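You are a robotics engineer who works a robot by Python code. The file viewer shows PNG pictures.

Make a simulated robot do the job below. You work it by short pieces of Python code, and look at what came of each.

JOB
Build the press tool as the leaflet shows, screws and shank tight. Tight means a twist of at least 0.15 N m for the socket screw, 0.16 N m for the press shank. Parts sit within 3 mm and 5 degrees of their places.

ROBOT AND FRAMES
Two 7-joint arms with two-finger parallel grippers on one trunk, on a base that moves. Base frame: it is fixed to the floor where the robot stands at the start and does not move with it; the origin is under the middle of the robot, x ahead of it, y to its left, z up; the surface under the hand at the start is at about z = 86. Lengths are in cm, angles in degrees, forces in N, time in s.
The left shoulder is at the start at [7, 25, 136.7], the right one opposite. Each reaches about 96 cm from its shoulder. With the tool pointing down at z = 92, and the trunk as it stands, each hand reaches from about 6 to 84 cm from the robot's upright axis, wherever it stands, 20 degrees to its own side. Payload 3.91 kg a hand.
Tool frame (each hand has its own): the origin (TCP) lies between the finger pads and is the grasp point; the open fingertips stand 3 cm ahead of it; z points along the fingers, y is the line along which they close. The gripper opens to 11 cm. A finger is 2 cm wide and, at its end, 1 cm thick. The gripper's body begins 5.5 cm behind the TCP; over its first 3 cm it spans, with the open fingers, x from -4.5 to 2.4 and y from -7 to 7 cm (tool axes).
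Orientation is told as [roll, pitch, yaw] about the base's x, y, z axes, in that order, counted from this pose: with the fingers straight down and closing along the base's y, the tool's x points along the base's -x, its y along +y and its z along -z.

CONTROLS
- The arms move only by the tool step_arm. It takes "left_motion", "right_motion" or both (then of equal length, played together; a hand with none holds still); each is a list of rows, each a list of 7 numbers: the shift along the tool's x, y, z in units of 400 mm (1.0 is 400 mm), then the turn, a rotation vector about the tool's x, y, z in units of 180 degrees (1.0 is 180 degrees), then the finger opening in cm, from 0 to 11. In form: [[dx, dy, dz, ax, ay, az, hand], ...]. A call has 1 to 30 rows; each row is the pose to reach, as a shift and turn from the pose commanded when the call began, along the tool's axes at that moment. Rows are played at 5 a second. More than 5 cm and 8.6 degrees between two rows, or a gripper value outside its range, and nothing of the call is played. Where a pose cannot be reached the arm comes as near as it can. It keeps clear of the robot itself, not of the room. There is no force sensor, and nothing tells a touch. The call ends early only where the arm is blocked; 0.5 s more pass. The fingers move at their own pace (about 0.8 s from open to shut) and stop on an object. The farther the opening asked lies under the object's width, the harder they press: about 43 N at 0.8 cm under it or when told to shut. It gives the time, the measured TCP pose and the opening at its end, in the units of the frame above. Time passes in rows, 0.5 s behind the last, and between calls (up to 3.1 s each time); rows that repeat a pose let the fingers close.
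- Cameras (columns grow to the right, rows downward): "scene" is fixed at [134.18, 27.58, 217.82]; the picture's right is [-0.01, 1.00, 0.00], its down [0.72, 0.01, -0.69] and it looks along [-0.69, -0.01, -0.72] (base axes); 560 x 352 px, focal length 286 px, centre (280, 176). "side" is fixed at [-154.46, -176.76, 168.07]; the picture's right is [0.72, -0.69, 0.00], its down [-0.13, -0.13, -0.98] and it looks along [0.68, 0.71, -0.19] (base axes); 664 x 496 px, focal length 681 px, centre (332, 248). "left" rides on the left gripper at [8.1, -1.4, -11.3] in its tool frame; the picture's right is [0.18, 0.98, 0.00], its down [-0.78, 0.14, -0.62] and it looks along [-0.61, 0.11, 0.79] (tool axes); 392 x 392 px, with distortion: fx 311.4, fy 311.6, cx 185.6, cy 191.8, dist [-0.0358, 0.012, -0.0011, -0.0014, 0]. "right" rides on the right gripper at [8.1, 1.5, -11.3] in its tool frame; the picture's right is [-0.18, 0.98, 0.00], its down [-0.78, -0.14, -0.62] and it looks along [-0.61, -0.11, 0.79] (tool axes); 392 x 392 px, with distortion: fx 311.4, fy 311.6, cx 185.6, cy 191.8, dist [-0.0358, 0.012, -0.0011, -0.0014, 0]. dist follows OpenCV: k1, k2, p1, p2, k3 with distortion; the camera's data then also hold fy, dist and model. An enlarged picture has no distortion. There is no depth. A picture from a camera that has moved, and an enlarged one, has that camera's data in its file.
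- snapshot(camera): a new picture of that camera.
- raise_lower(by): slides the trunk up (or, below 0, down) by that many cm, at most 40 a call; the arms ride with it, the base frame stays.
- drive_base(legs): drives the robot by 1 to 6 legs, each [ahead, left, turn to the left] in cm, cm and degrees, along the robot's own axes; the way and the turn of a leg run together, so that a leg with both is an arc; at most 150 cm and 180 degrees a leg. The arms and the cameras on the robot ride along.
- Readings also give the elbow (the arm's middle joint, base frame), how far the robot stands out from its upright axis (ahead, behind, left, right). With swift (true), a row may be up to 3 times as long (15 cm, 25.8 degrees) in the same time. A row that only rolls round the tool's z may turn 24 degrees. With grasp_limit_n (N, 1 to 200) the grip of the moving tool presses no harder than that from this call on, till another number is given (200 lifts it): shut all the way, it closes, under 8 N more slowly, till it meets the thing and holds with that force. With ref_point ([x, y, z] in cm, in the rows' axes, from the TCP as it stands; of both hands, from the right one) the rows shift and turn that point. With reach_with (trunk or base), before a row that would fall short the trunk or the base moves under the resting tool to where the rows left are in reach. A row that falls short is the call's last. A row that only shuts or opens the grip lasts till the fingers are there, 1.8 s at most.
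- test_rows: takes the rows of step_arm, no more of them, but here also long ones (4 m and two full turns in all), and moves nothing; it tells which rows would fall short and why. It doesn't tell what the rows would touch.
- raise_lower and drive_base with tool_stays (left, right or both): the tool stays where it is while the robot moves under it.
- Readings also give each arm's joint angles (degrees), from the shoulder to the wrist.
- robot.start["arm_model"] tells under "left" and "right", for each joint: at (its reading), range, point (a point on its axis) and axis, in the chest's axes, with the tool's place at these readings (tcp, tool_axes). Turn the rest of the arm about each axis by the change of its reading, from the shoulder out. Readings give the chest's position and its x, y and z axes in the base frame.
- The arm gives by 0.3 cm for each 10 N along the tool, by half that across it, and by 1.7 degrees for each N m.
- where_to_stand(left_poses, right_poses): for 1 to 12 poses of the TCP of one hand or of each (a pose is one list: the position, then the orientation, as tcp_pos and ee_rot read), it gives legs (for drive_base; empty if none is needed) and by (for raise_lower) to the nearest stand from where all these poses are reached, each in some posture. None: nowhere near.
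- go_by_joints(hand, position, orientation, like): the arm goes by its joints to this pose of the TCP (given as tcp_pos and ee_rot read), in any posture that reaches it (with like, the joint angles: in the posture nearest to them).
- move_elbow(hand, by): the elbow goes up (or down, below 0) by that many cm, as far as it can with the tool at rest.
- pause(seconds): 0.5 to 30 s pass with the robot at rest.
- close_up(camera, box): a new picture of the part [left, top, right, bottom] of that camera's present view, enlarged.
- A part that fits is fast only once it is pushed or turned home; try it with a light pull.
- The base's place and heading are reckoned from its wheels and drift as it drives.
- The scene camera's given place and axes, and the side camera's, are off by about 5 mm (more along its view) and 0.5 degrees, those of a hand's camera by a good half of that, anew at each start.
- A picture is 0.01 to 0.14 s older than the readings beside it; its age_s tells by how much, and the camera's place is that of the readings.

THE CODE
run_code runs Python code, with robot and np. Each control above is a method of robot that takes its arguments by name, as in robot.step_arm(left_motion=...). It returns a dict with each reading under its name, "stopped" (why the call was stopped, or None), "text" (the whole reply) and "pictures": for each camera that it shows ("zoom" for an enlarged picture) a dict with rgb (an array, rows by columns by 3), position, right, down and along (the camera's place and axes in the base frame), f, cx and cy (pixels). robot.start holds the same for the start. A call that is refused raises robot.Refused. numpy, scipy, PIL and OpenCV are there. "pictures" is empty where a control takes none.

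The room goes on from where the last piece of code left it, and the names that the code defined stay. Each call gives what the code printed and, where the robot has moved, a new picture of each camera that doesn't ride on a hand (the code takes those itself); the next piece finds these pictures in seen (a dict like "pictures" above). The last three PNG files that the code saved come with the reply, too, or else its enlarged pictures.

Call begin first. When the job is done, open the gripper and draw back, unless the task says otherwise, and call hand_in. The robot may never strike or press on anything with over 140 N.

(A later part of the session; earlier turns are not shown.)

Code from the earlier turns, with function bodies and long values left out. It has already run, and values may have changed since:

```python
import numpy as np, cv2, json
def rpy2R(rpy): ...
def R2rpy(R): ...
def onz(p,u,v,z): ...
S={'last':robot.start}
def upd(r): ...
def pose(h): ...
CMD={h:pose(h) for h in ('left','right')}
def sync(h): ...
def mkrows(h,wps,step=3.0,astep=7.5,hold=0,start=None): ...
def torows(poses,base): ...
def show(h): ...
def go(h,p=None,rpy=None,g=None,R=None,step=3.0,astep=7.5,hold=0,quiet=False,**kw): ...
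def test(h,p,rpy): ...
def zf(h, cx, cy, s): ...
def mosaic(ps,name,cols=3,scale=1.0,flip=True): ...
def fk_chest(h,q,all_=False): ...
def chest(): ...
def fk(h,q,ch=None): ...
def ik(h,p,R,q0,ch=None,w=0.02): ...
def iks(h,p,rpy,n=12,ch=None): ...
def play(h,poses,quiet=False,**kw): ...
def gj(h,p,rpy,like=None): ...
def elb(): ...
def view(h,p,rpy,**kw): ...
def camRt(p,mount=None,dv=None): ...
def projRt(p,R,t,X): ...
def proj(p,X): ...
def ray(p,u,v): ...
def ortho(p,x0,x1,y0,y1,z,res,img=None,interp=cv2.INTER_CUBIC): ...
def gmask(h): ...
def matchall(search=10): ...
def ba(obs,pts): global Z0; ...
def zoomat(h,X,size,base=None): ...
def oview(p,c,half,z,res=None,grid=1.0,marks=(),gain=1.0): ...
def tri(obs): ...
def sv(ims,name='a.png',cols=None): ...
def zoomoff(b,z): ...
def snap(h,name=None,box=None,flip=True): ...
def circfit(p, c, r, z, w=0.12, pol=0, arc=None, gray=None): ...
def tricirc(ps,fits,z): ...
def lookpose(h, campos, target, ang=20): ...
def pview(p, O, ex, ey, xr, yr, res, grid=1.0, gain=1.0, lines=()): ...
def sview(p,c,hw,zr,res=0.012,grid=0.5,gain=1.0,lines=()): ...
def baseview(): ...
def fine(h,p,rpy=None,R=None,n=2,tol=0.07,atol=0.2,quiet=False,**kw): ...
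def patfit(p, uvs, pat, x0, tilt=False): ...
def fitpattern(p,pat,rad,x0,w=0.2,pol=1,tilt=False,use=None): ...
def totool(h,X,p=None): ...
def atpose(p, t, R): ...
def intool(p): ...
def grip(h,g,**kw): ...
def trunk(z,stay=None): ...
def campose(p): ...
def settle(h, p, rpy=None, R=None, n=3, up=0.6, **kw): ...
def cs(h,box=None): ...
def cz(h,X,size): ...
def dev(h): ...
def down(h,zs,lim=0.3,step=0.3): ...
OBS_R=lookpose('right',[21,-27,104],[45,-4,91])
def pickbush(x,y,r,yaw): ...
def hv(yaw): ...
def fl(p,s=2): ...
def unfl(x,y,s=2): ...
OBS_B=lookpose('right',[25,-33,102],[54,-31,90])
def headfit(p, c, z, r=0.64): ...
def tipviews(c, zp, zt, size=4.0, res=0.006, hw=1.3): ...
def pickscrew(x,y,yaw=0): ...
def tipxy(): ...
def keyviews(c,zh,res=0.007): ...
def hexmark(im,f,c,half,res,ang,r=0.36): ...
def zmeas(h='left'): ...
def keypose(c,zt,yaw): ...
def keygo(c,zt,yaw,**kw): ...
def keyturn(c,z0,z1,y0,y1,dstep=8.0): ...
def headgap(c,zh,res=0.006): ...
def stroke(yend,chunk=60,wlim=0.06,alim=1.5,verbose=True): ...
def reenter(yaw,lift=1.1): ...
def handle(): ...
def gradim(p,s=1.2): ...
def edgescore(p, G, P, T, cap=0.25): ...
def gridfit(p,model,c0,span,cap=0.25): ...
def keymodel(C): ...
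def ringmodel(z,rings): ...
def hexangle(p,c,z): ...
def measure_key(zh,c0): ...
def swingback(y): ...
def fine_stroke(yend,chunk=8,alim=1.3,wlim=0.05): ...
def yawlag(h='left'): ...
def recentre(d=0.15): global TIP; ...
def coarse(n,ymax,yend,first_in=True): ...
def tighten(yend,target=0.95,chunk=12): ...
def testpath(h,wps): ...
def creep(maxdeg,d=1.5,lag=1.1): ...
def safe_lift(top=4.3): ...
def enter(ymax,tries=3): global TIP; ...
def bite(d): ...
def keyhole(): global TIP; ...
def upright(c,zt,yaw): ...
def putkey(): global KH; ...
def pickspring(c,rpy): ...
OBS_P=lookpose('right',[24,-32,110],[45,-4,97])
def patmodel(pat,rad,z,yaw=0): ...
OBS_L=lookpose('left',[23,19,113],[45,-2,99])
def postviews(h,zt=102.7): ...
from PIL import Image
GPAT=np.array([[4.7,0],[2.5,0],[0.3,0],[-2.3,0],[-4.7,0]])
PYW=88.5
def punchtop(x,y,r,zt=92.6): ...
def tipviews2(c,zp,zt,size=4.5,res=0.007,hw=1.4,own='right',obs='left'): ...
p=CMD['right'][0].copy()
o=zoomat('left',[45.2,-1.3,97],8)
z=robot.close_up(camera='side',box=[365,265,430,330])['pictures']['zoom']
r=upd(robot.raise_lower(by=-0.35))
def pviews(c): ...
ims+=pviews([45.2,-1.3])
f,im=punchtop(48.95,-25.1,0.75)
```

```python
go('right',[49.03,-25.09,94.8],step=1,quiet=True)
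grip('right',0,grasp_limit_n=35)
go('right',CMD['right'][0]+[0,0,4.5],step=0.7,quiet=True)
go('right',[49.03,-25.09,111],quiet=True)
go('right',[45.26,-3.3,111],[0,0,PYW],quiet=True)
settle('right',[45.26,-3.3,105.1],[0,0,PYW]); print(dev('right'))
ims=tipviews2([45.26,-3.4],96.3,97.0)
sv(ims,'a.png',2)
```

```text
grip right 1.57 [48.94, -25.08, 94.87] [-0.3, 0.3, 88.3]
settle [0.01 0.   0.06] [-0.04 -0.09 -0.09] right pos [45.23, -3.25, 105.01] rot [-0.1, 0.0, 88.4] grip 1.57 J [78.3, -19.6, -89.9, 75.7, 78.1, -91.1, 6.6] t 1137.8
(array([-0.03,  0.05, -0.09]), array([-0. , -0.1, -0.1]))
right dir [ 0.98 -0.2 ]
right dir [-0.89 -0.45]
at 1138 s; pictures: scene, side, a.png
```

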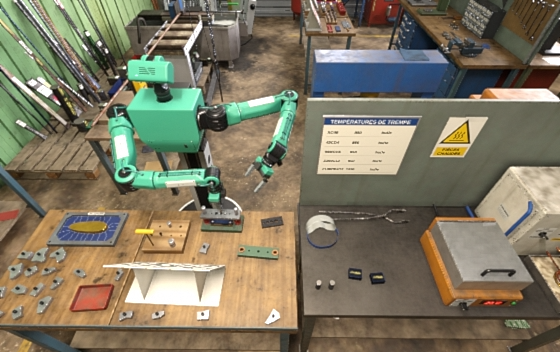

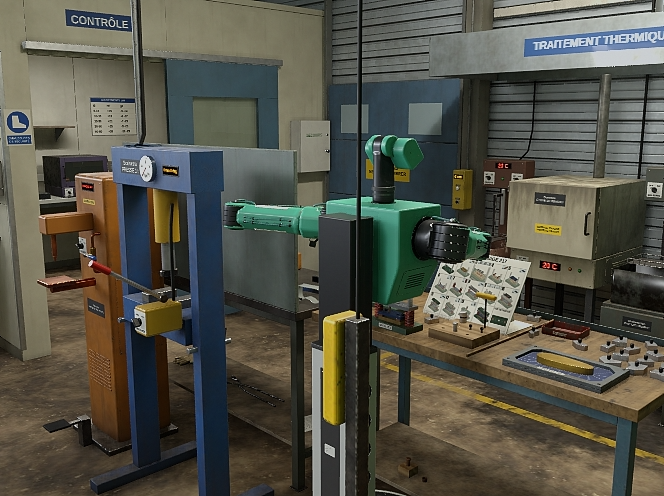

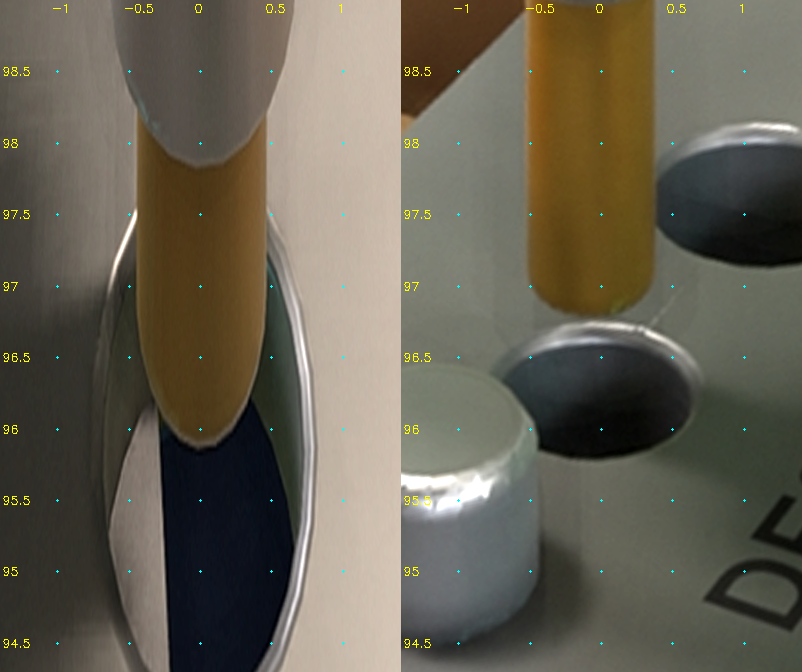

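```python
go('right',CMD['right'][0]+[0.0,-0.07,0],quiet=True)
ok=down('right',[104.0,102.8,102.3,101.9,101.2,100.4,100.0,99.75,99.55],lim=0.27,step=0.4); show('right')
ims=pviews([45.2,-3.4])
if ok:
    grip('right',2.9)
    go('right',CMD['right'][0]+[0,0,2.5],step=1)
    ims+=pviews([45.2,-3.4])
sv(ims,'a.png',4)
```

```text
104.0 [-0.07 -0.03 -0.05] [-0.  -0.1 -0.1]
102.8 [-0.16  0.05 -0.06] [-0.  -0.1 -0.1]
102.3 [-0.03 -0.11 -0.09] [-0.  -0.1 -0.1]
101.9 [-0.07  0.06 -0.04] [ 0.1 -0.1 -0.1]
101.2 [0.04 0.07 0.05] [ 0.1 -0.1 -0.1]
100.4 [-0.12  0.02  0.03] [ 0.1 -0.1 -0.1]
100.0 [-0.09 -0.01 -0.1 ] [-0.1  0.  -0.2]
99.75 [-0.07  0.02  0.02] [ 0.2 -0.1 -0.1]
99.55 [-0.01  0.13 -0.08] [ 0.1 -0.1 -0.1]
right pos [45.25, -3.24, 99.47] rot [-0.1, -0.1, 88.4] grip 1.57 J [73.7, -19.5, -93.8, 73.5, 74.6, -87.2, 5.4] t 1144.4
grip right 2.87 [45.28, -3.46, 99.47] [0.0, 0.1, 88.4]
right pos [45.27, -3.31, 102.0] rot [0.0, 0.1, 88.4] grip 2.87 J [75.7, -19.4, -92.3, 74.6, 76.2, -88.8, 5.8] t 1146.2
at 1146 s; pictures: scene, side, a.png
```

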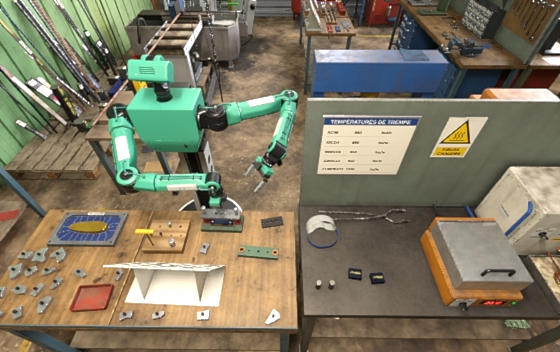

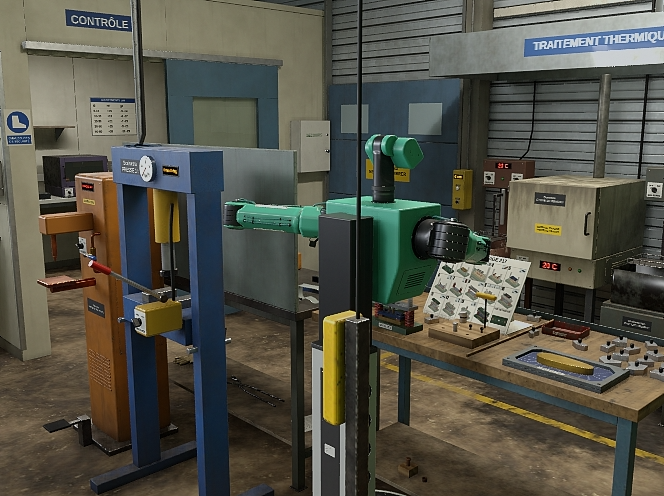

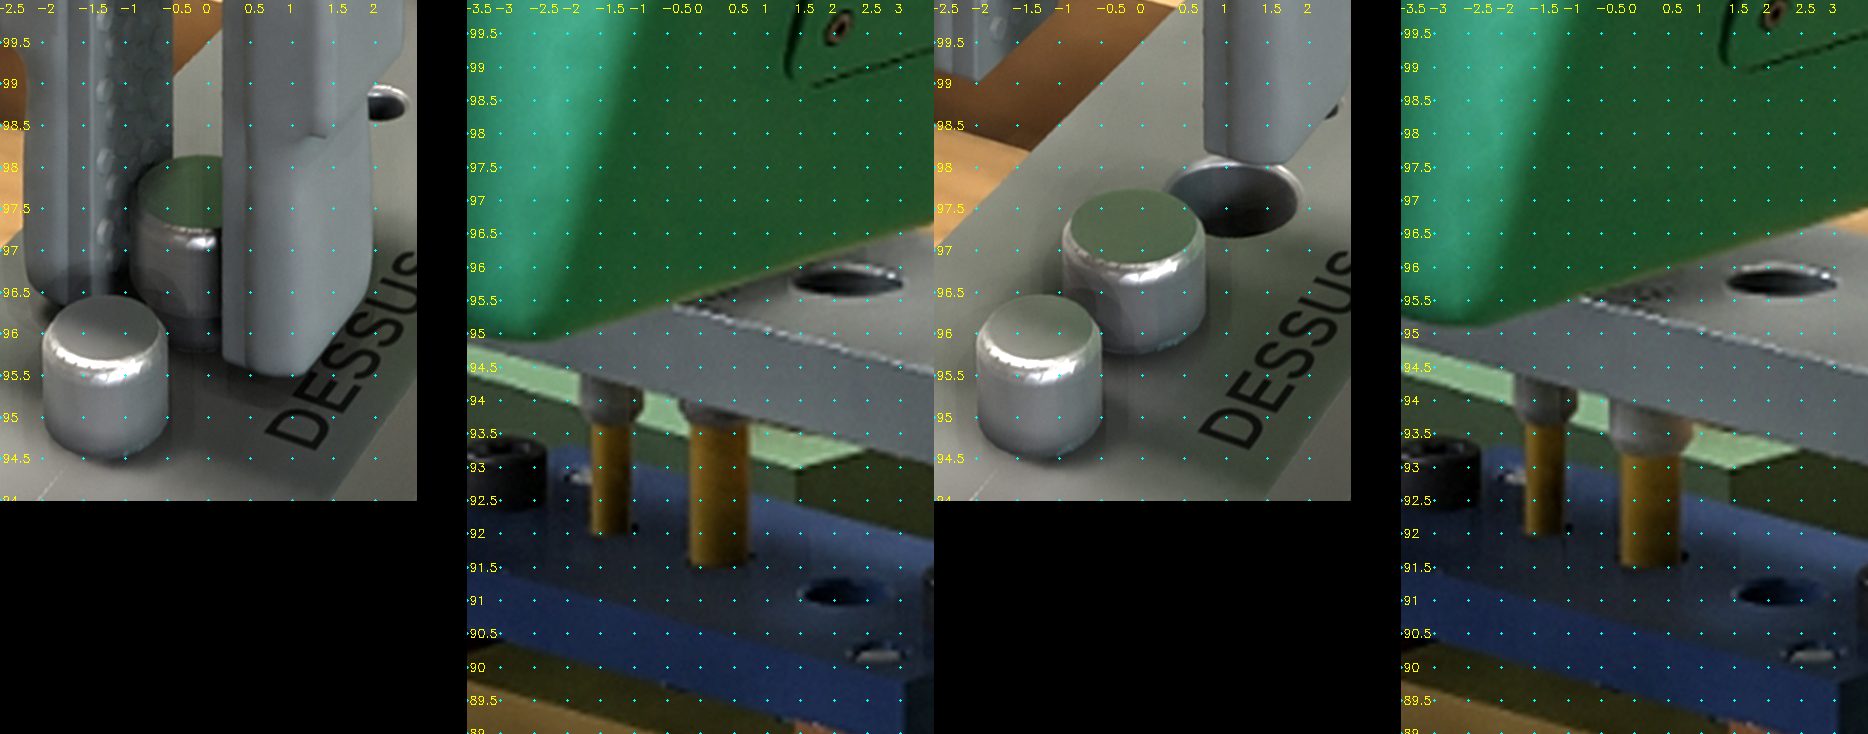

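```python
go('right',[45.2,-4,107],[0,0,PYW],g=3.7,quiet=True)
go('right',[49.0,-30.6,107],[0,0,PYW],quiet=True)
settle('right',[49.0,-30.6,96.5],[0,0,PYW])
f,im=punchtop(49.0,-30.6,0.92); print(f); sv([im],'b.png',1)
assert abs(f[2]-0.93)<0.06 and np.hypot(f[0]-49,f[1]+30.6)<0.25
go('right',[f[0]-0.01,f[1]-0.03,94.8],step=1,quiet=True)
grip('right',0,grasp_limit_n=35)
go('right',CMD['right'][0]+[0,0,4.5],step=0.7,quiet=True)
go('right',[49.0,-30.6,111],quiet=True)
go('right',[45.19,-5.97,111],[0,0,PYW],quiet=True)
settle('right',[45.19,-5.97,105.1],[0,0,PYW]); print(dev('right'))
ims=tipviews2([45.19,-6.0],96.3,97.0)
sv(ims,'a.png',2)
```

```text
settle [-0.02 -0.07 -0.03] [-0.17  0.08 -0.08] right pos [48.91, -30.64, 96.5] rot [0.1, 0.2, 88.4] grip 3.66 J [71.0, 19.7, -94.1, 107.1, 69.7, -85.5, 0.3] t 1152.1
[ 4.90385804e+01 -3.06137425e+01  9.37374704e-01  3.58475720e-03]
grip right 1.86 [48.92, -30.59, 94.84] [0.0, 0.1, 88.4]
settle [-0.02 -0.07  0.03] [-0.01 -0.09 -0.07] right pos [45.12, -5.85, 105.1] rot [-0.1, 0.0, 88.4] grip 1.86 J [78.9, -15.5, -91.1, 81.1, 79.0, -90.0, 8.1] t 1161.8
(array([-0.07,  0.12,  0.  ]), array([-0. , -0.1, -0.1]))
right dir [ 0.98 -0.2 ]
right dir [-0.91 -0.42]
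at 1162 s; pictures: scene, side, b.png, a.png
```

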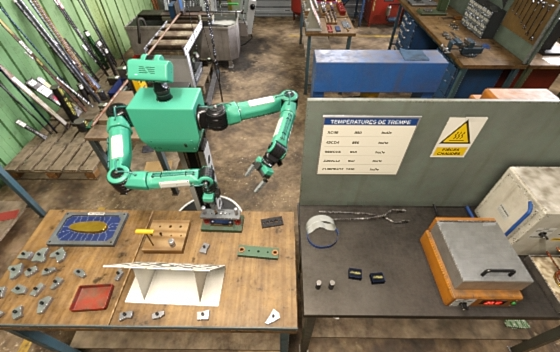

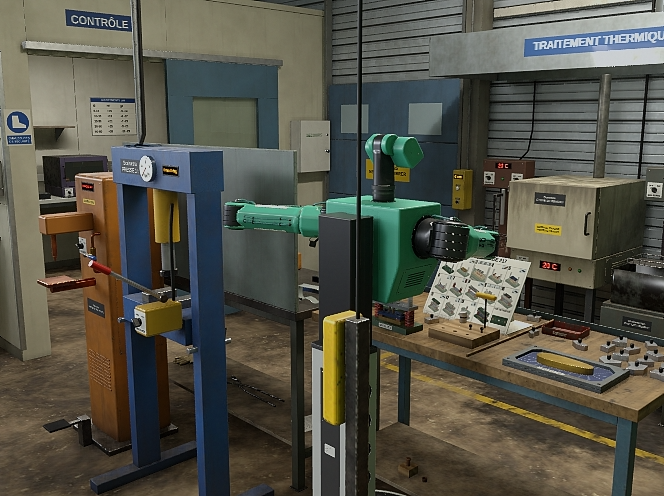

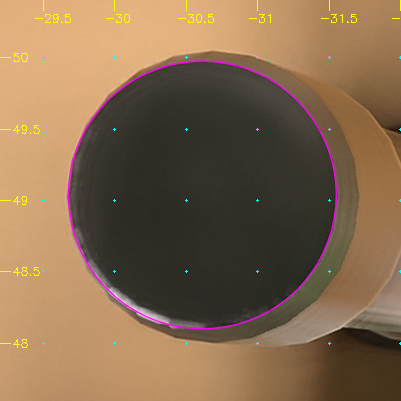

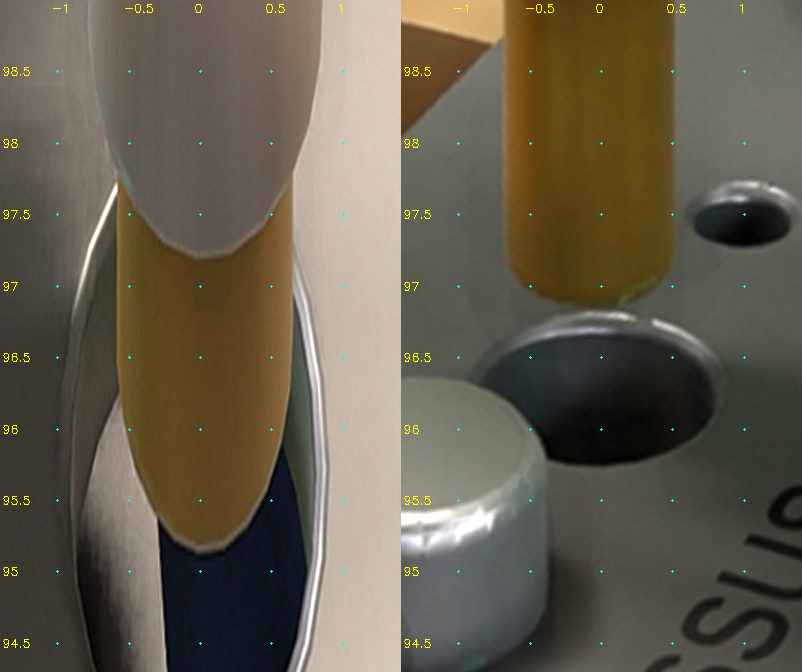

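```python
go('right',CMD['right'][0]+[-0.06,0,0],quiet=True)
ok=down('right',[104.0,102.8,102.3,101.9,101.2,100.4,100.0,99.7,99.45],lim=0.27,step=0.4); show('right')
ims=pviews([45.15,-6.0])
if ok:
    grip('right',3.2)
    go('right',CMD['right'][0]+[0,0,2.5],step=1)
    ims+=pviews([45.15,-6.0])
sv(ims,'a.png',4)
```

```text
104.0 [ 0.03  0.15 -0.19] [-0.  -0.1 -0.1]
102.8 [-0.06  0.21  0.15] [-0.  -0.1 -0.1]
102.3 [-0.08  0.1   0.  ] [-0.  -0.1 -0.1]
101.9 [-0.1   0.06  0.05] [-0.  -0.1 -0.1]
101.2 [-0.08  0.13 -0.09] [-0.  -0.1 -0.1]
100.4 [ 0.1   0.07 -0.01] [-0.  -0.1 -0.1]
100.0 [ 0.03  0.18 -0.05] [-0.  -0.1 -0.1]
99.7 [-0.03  0.12 -0.05] [-0.  -0.1 -0.1]
99.45 [-0.01  0.03  0.  ] [-0.  -0.1 -0.1]
right pos [45.12, -5.94, 99.45] rot [-0.1, 0.0, 88.4] grip 1.86 J [74.3, -15.8, -95.0, 78.6, 75.2, -86.2, 7.0] t 1168.3
grip right 3.18 [45.13, -5.92, 99.45] [0.1, 0.0, 88.4]
right pos [45.11, -5.92, 101.98] rot [0.1, 0.1, 88.4] grip 3.18 J [76.1, -15.8, -93.0, 79.6, 76.6, -88.4, 7.4] t 1170.1
at 1170 s; pictures: scene, side, a.png
```

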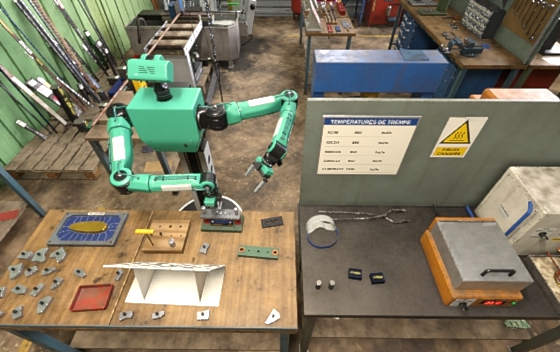

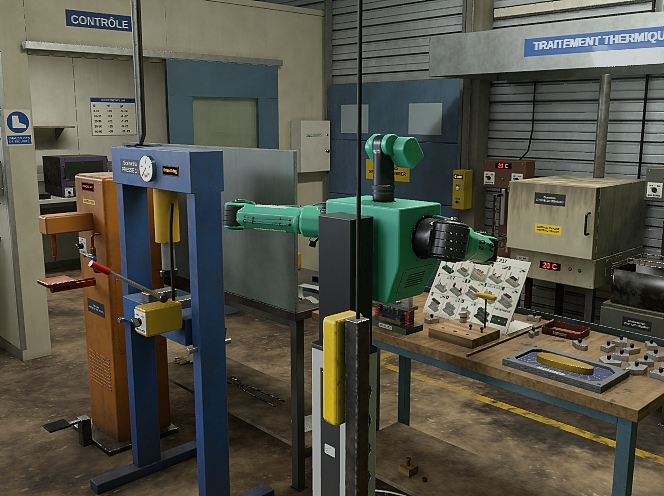

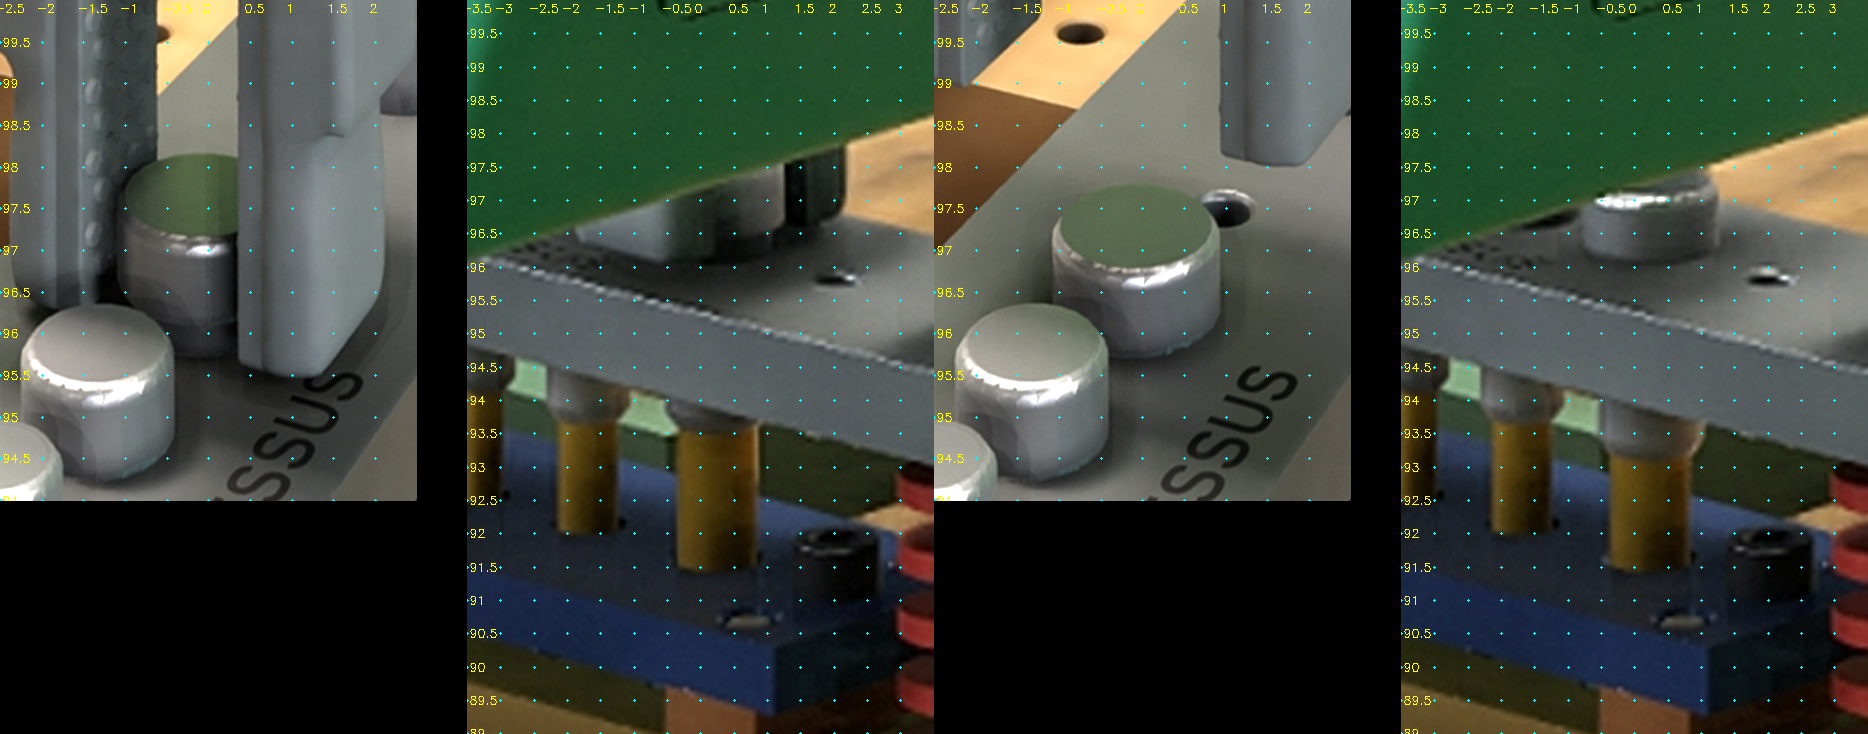

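```python
go('right',[45.1,-8,108],g=11,quiet=True)
go('right',[46,-25,108],[0,0,80],quiet=True)
trunk(143)
print(OBS_P,OBS_R,OBS_L,OBS_B)
print(testpath('right',[([52,-28,113],[0,-30,30]),([56,-25,108],[0,-50,0])]))
```

```text
trunk None [3.27, -30.54, 142.39] [37.66, 14.62, 125.38] [46.07, -25.03, 119.09]
(array([ 33.51337683, -21.81549756, 108.8504039 ]), [0, np.float64(-49.62356478616361), np.float64(53.13010235415598)]) (array([ 32.02574863, -18.51125383, 102.61289674]), [0, np.float64(-48.64067774281142), np.float64(43.78112476486871)]) (array([ 33.89751604,  10.53325004, 110.80493976]), [0, np.float64(-45.282573076689346), np.float64(-43.66778014613036)]) (array([ 38.8759821 , -33.54659867, 100.35429322]), [0, np.float64(-47.56855045737713), np.float64(3.945186229037563)])
every row is in reach
at 1175 s; pictures: scene, side
```

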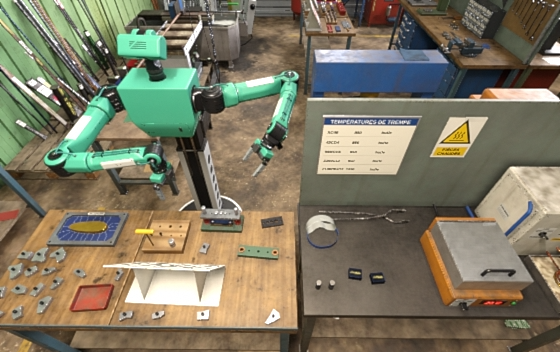

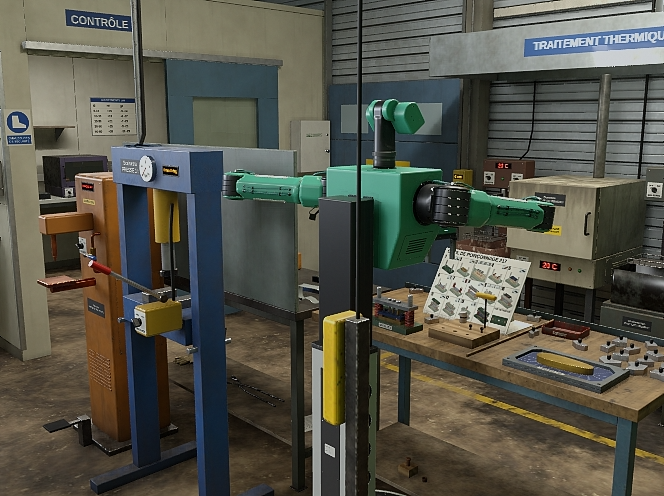

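```python
p,rpy=lookpose('right',[47,-24,116],[74.5,-26,96],ang=30); print(p,rpy)
print(testpath('right',[([50,-25,117],[0,-15,40]),(p,rpy)]))
go('right',[50,-25,117],[0,-15,40],quiet=True); go('right',p,rpy)
b=snap('right'); Image.fromarray(b['rgb']).resize((784,784)).save('b.png')
```

```text
[ 58.86087845 -26.36657105 108.98081887] [0, np.float64(-24.04448463456982), np.float64(-4.159642293712642)]
every row is in reach
right pos [58.68, -26.42, 109.03] rot [-0.1, -24.1, -4.3] grip 11.0 J [67.1, 12.8, -88.6, 99.0, 43.1, -90.0, 90.3] t 1178.3
at 1178 s; pictures: scene, side, b.png
```

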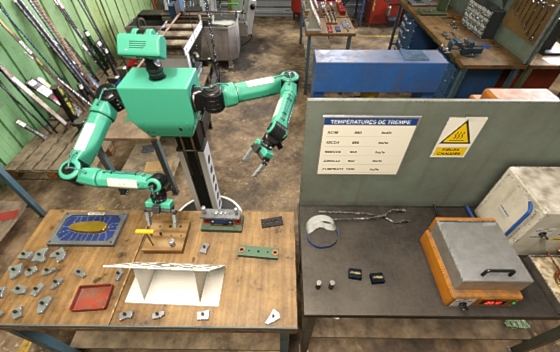

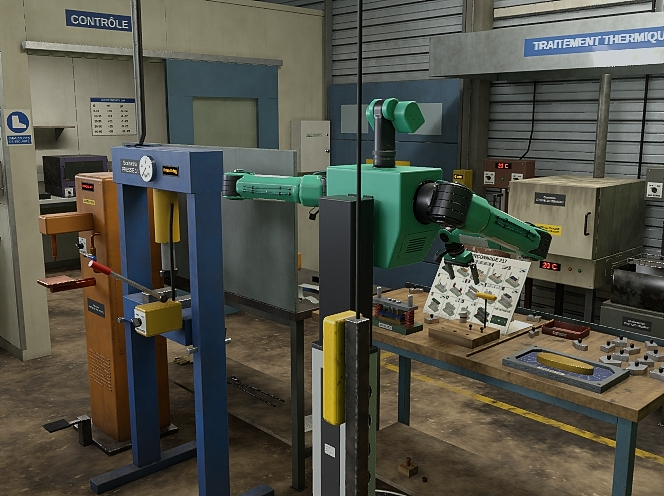

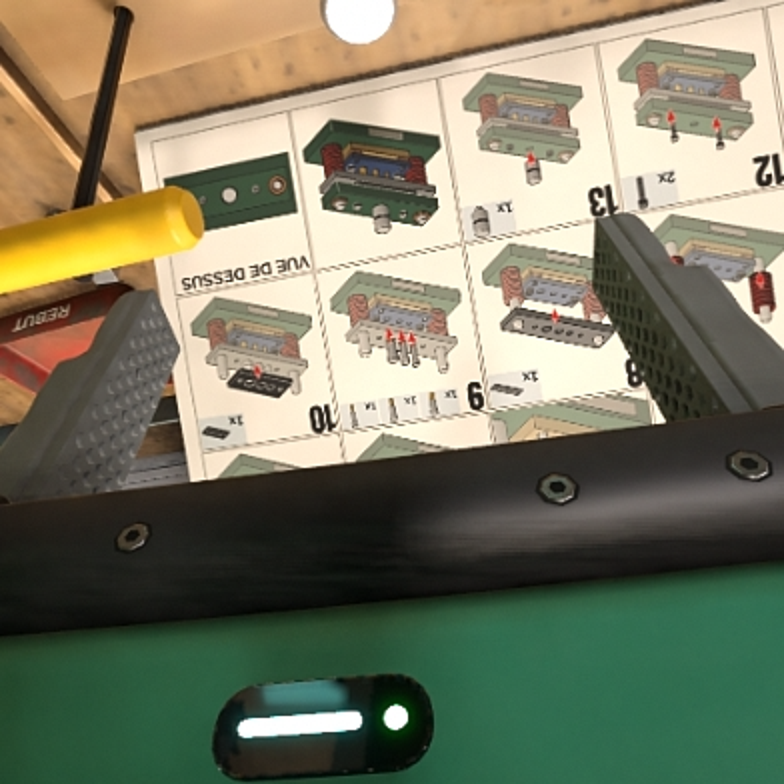

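```python
def zz(h,box,rot=True,s=560):
    z=snap(h,box=box)['rgb']; z=z[::-1,::-1] if rot else z
    return np.array(Image.fromarray(np.ascontiguousarray(z)).resize((s,s),Image.LANCZOS))
sv([zz('right',[88,142,170,224]),zz('right',[145,50,227,132]),zz('right',[222,28,304,110]),zz('right',[300,12,382,94]),zz('right',[75,62,157,144]),zz('right',[160,128,242,210])],'a.png',3)
```

```text
at 1178 s; pictures: a.png
```

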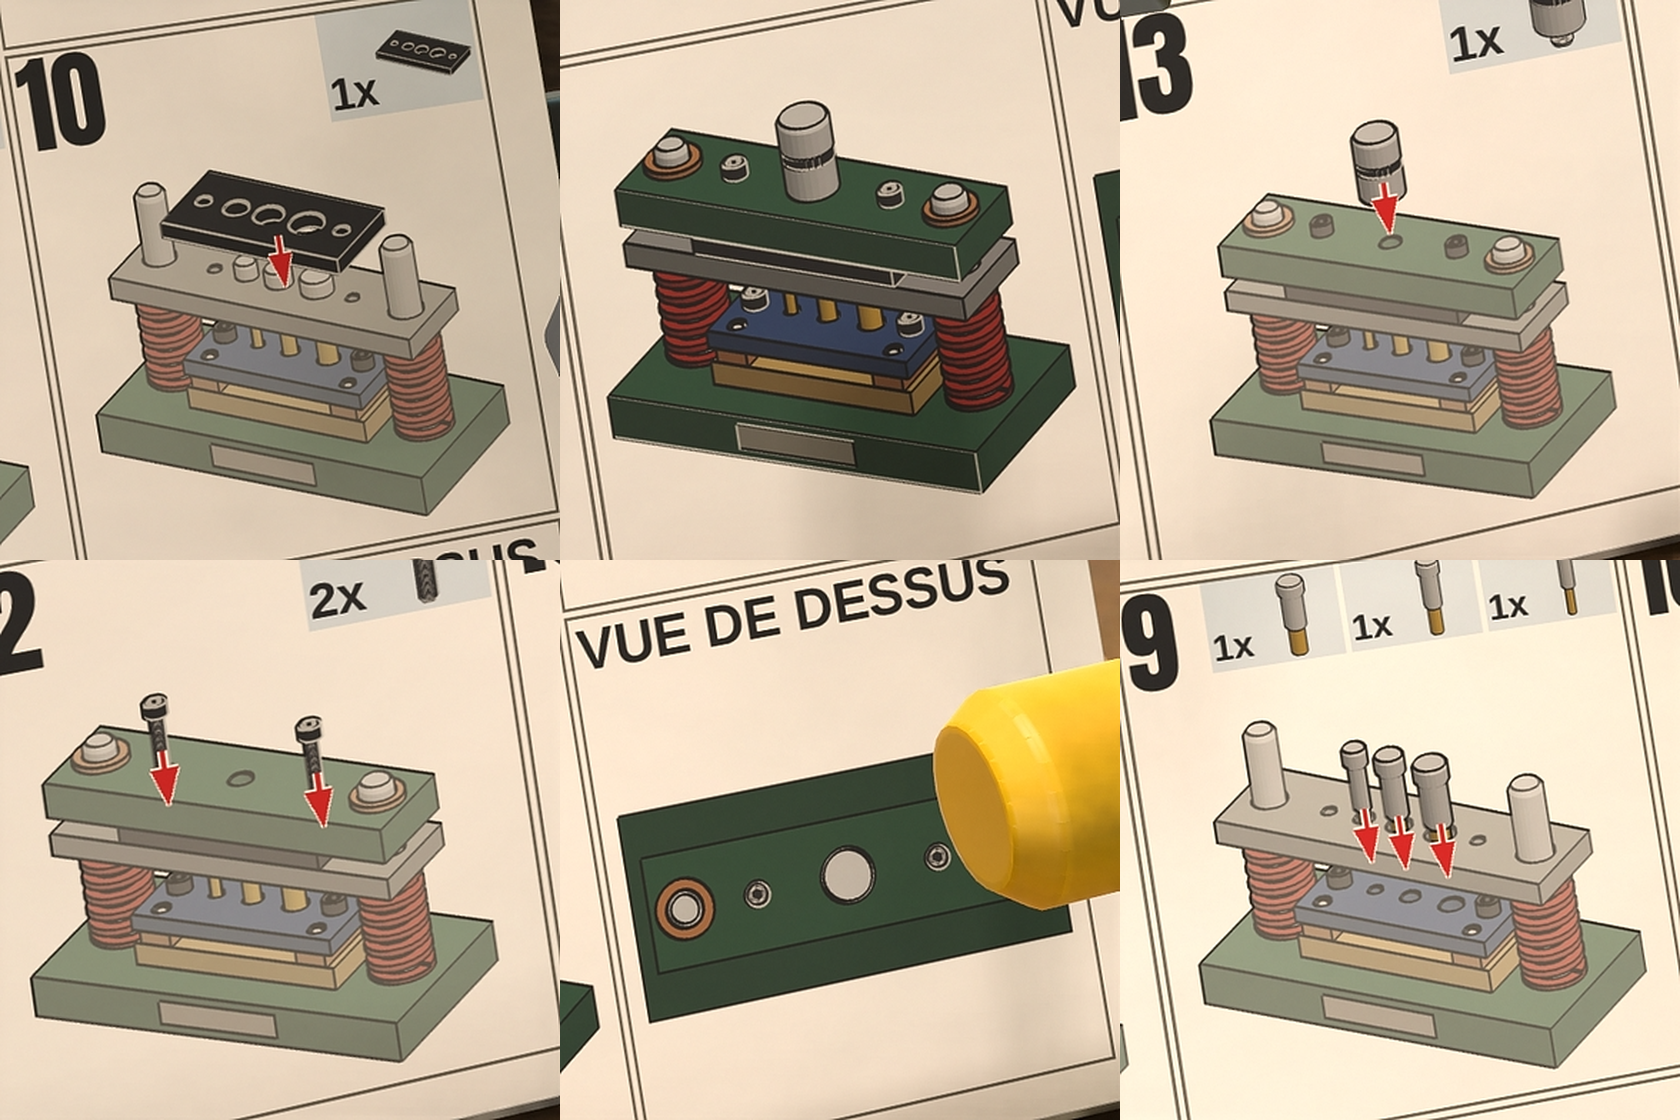

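```python
go('right',[50,-25,117],[0,-15,40],quiet=True); go('right',[42,-28,115],[0,-30,55],quiet=True); go('right',OBS_P[0]+[0,0,1],OBS_P[1])
show('left'); print(elb())
print(testpath('left',[([41,18,118],[0,-20,-75]),([44,22,110],[0,0,-90]),([44,22,100],[0,0,-90]),([44,22,89.3],[0,0,-90])]))
go('left',[41,18,118],[0,-20,-75]); print(elb())
go('left',[44,22,110],[0,0,-90],g=8); print(elb())
b=cs('left'); Image.fromarray(b['rgb']).resize((784,784)).save('b.png')
sv([oview(b,[52,17],(16,16),87,res=0.04,grid=2)],'a.png',1)
```

```text
right pos [33.45, -21.68, 109.7] rot [-0.1, -49.6, 53.3] grip 11.0 J [51.3, 19.1, -103.4, 134.2, 1.2, -75.4, 65.7] t 1182.7
left pos [37.71, 14.55, 125.45] rot [0.2, -42.2, -62.8] grip 10.98 J [87.0, 115.0, -93.5, 126.7, 123.9, -60.0, -62.7] t 1182.7
(array([ -5.08,  31.5 , 143.37]), 36.9)
every row is in reach
left pos [40.74, 17.95, 117.98] rot [0.3, -20.1, -75.0] grip 10.98 J [78.9, 101.9, -91.7, 120.2, 103.4, -67.2, -61.6] t 1184.1
(array([  3.91,  33.9 , 144.08]), 27.6)
left pos [43.92, 21.94, 109.97] rot [-0.1, -0.1, -90.1] grip 8.0 J [71.9, 91.1, -93.9, 113.8, 81.1, -69.7, -65.7] t 1185.3
(array([ 11.31,  34.18, 142.36]), 20.3)
at 1185 s; pictures: scene, side, b.png, a.png
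```

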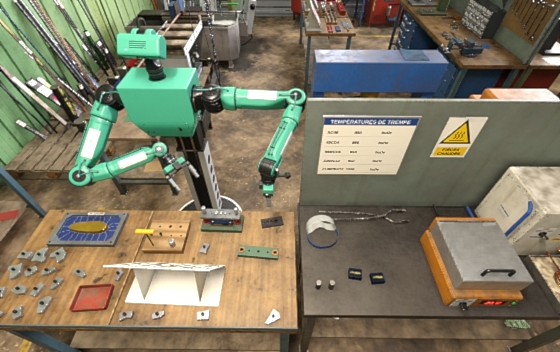

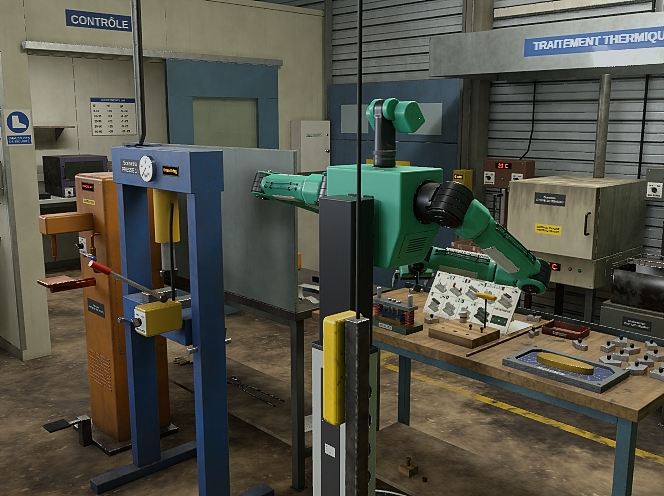

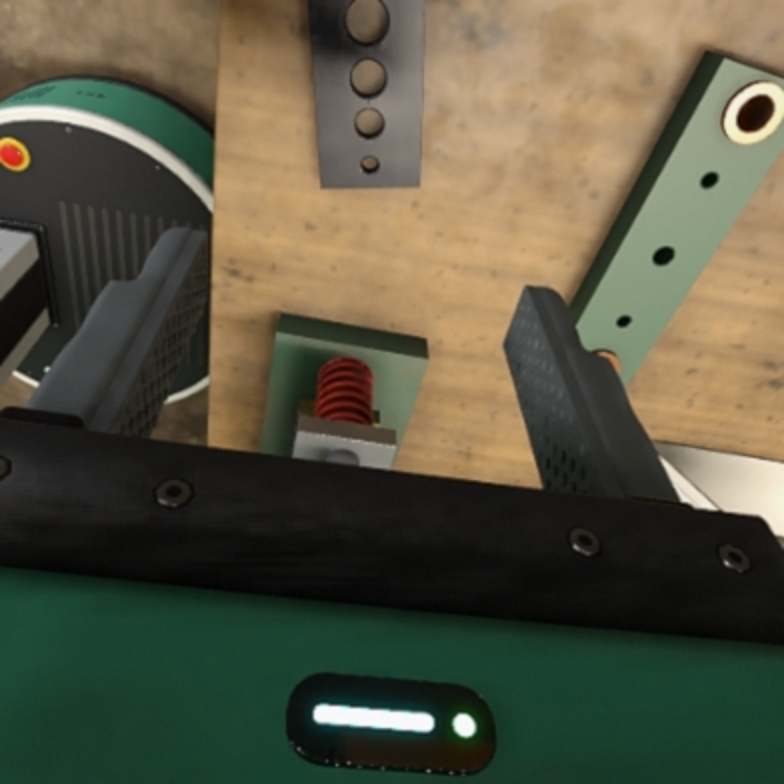

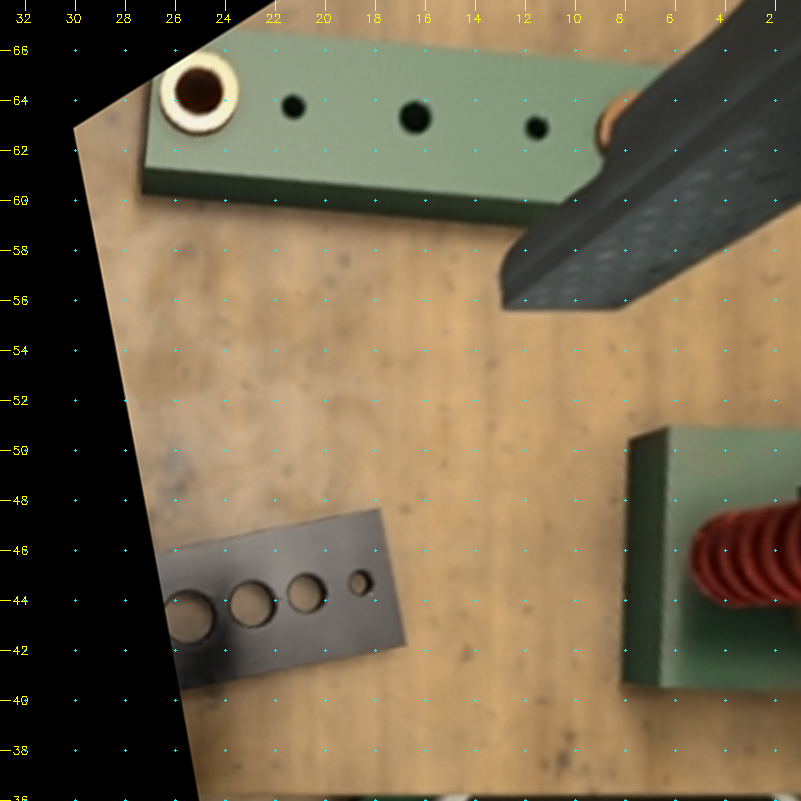

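```python
go('left',[43.8,23.2,100],[0,0,-78.85],quiet=True); print(elb())
settle('left',[43.8,23.2,92.5],[0,0,-78.85]); print(elb())
o=cz('left',[43.8,23.2,87],13)
x,e,F=fitpattern(o,GPAT[:4],[0.5,0.8,0.95,1.1],[43.79,23.21,86.95,-78.85],w=0.2,pol=0); print(x.round(3),e); print(np.round(F,3))
sv([oview(o,[43.8,23.2],(4.5,7),x[2],res=0.014,gain=1.5,marks=[f[:3] for f in F])],'a.png',1)
```

```text
(array([ 14.75,  33.61, 140.11]), 17.1)
settle [-0.11 -0.07  0.01] [-0.21  0.1   0.08] left pos [43.89, 23.12, 92.5] rot [-0.2, -0.2, -78.8] grip 8.0 J [61.1, 78.1, -106.2, 97.1, 75.4, -46.9, -53.0] t 1189.3
(array([ 18.83,  32.79, 136.95]), 13.7)
[ 43.754  23.036  87.064 -80.029] 0.5831331264266333
[[4.4511e+01 1.8605e+01 4.4200e-01 1.2000e-02]
 [4.4172e+01 2.0695e+01 7.8500e-01 1.2000e-02]
 [4.3743e+01 2.2821e+01 9.3700e-01 1.1000e-02]
 [4.3333e+01 2.5392e+01 1.0660e+00 1.5000e-02]]
at 1189 s; pictures: scene, side, a.png
```

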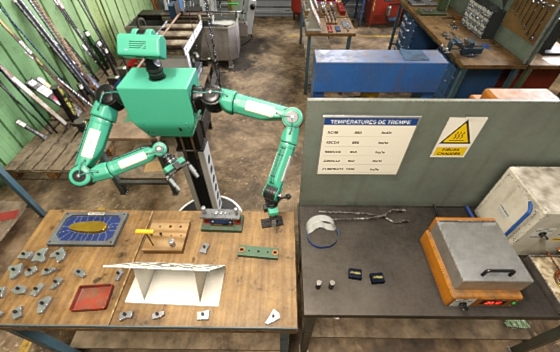

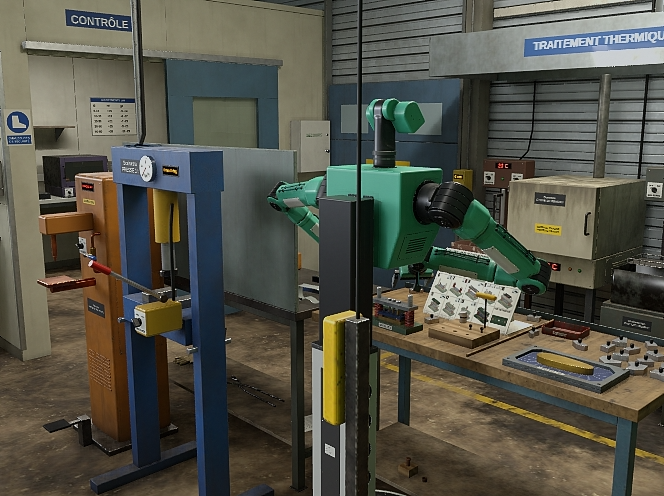

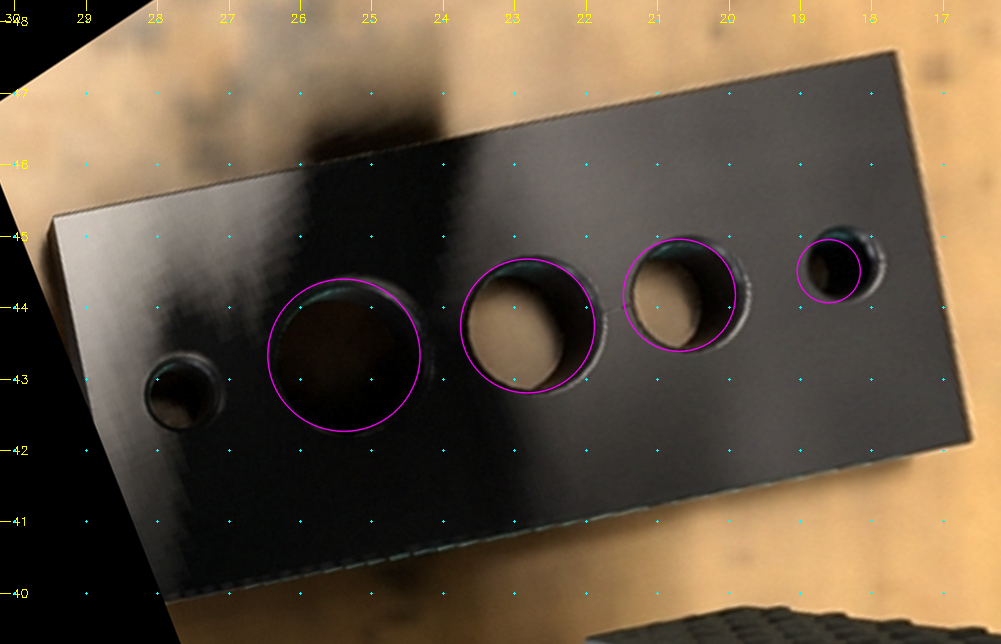

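```python
go('left',[43.70,23.03,89.12],[0,0,-78.95],g=7.2,step=1); print(elb())
grip('left',0,grasp_limit_n=60)
go('left',CMD['left'][0]+[0,0,3],step=0.8,quiet=True)
go('left',[43.7,20,108]); print(elb())
p=intool(zoomat('left',CMD['left'][0]+[0,0,-2.1],13))
sv([oview(p,[0,0],(6.8,3.6),-2.1,res=0.014,gain=1.6)],'a.png',1)
```

```text
left pos [43.66, 23.08, 89.09] rot [0.1, 0.0, -78.7] grip 7.24 J [57.9, 74.9, -106.9, 93.3, 74.4, -43.1, -51.9] t 1190.6
(array([ 20.27,  32.26, 135.59]), 12.7)
grip left 5.59 [43.64, 23.07, 89.13] [0.0, 0.1, -79.2]
left pos [43.53, 19.92, 108.1] rot [0.0, 0.0, -79.2] grip 5.61 J [68.9, 89.2, -93.7, 115.2, 78.5, -67.7, -50.7] t 1194.0
(array([ 12.42,  34.19, 141.69]), 19.2)
at 1194 s; pictures: scene, side, a.png
```

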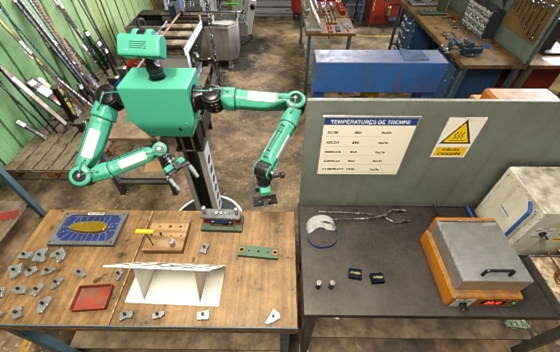

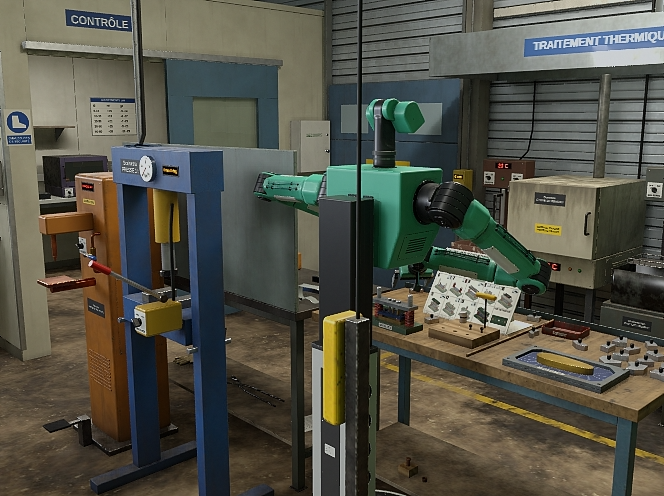

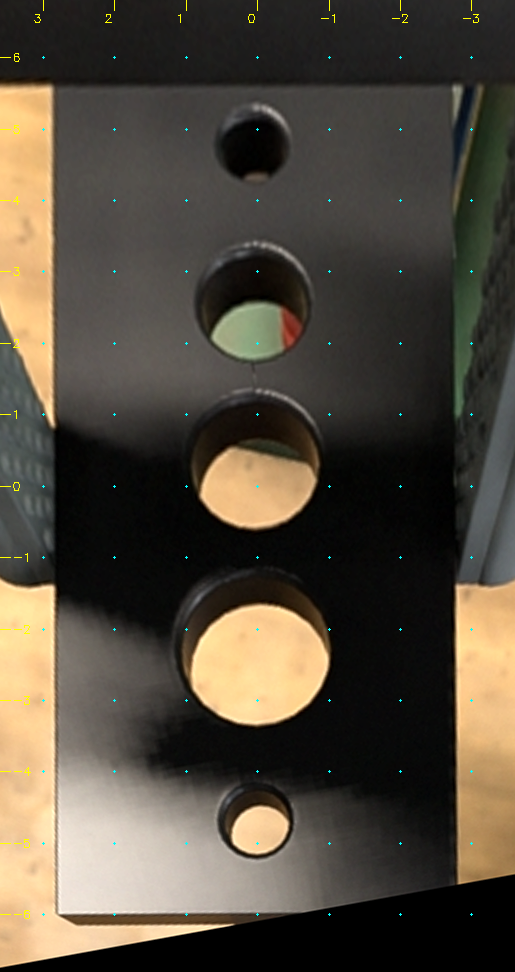

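```python
go('left',[44,10,109],[0,0,0],quiet=True); print(elb())
go('left',[45.2,-3.7,109],[0,0,PYW]); print(elb())
settle('left',[45.2,-3.7,101.3],[0,0,PYW]); print(elb())
a=cz('left',[45.2,-3.7,98],14); o=zoomat('right',[45.2,-3.7,97.5],14)
sv([oview(a,[45.2,-3.7],(3.5,7.5),97.3,res=0.014,gain=1.5),oview(a,[45.2,-3.7],(3.5,7.5),99.3,res=0.014,gain=1.5)],'a.png',1)
Image.fromarray(np.ascontiguousarray(o['rgb'][::-1,::-1])).resize((900,900),Image.LANCZOS).save('b.png')
```

```text
(array([ 17.46,  32.97, 139.92]), 14.8)
left pos [45.1, -3.65, 109.02] rot [-0.1, 0.2, 88.1] grip 5.61 J [65.4, 62.7, -88.5, 127.2, 68.4, -80.7, 154.4] t 1199.7
(array([ 28.78,  28.94, 135.08]), 10.3)
settle [-0.    0.03 -0.02] [ 0.09 -0.33 -0.09] left pos [45.16, -3.77, 101.22] rot [0.3, 0.0, 88.4] grip 5.61 J [59.4, 59.4, -92.7, 120.7, 61.0, -73.9, 154.4] t 1202.5
(array([ 29.16,  27.37, 131.46]), 11.8)
at 1203 s; pictures: scene, side, a.png, b.png
```

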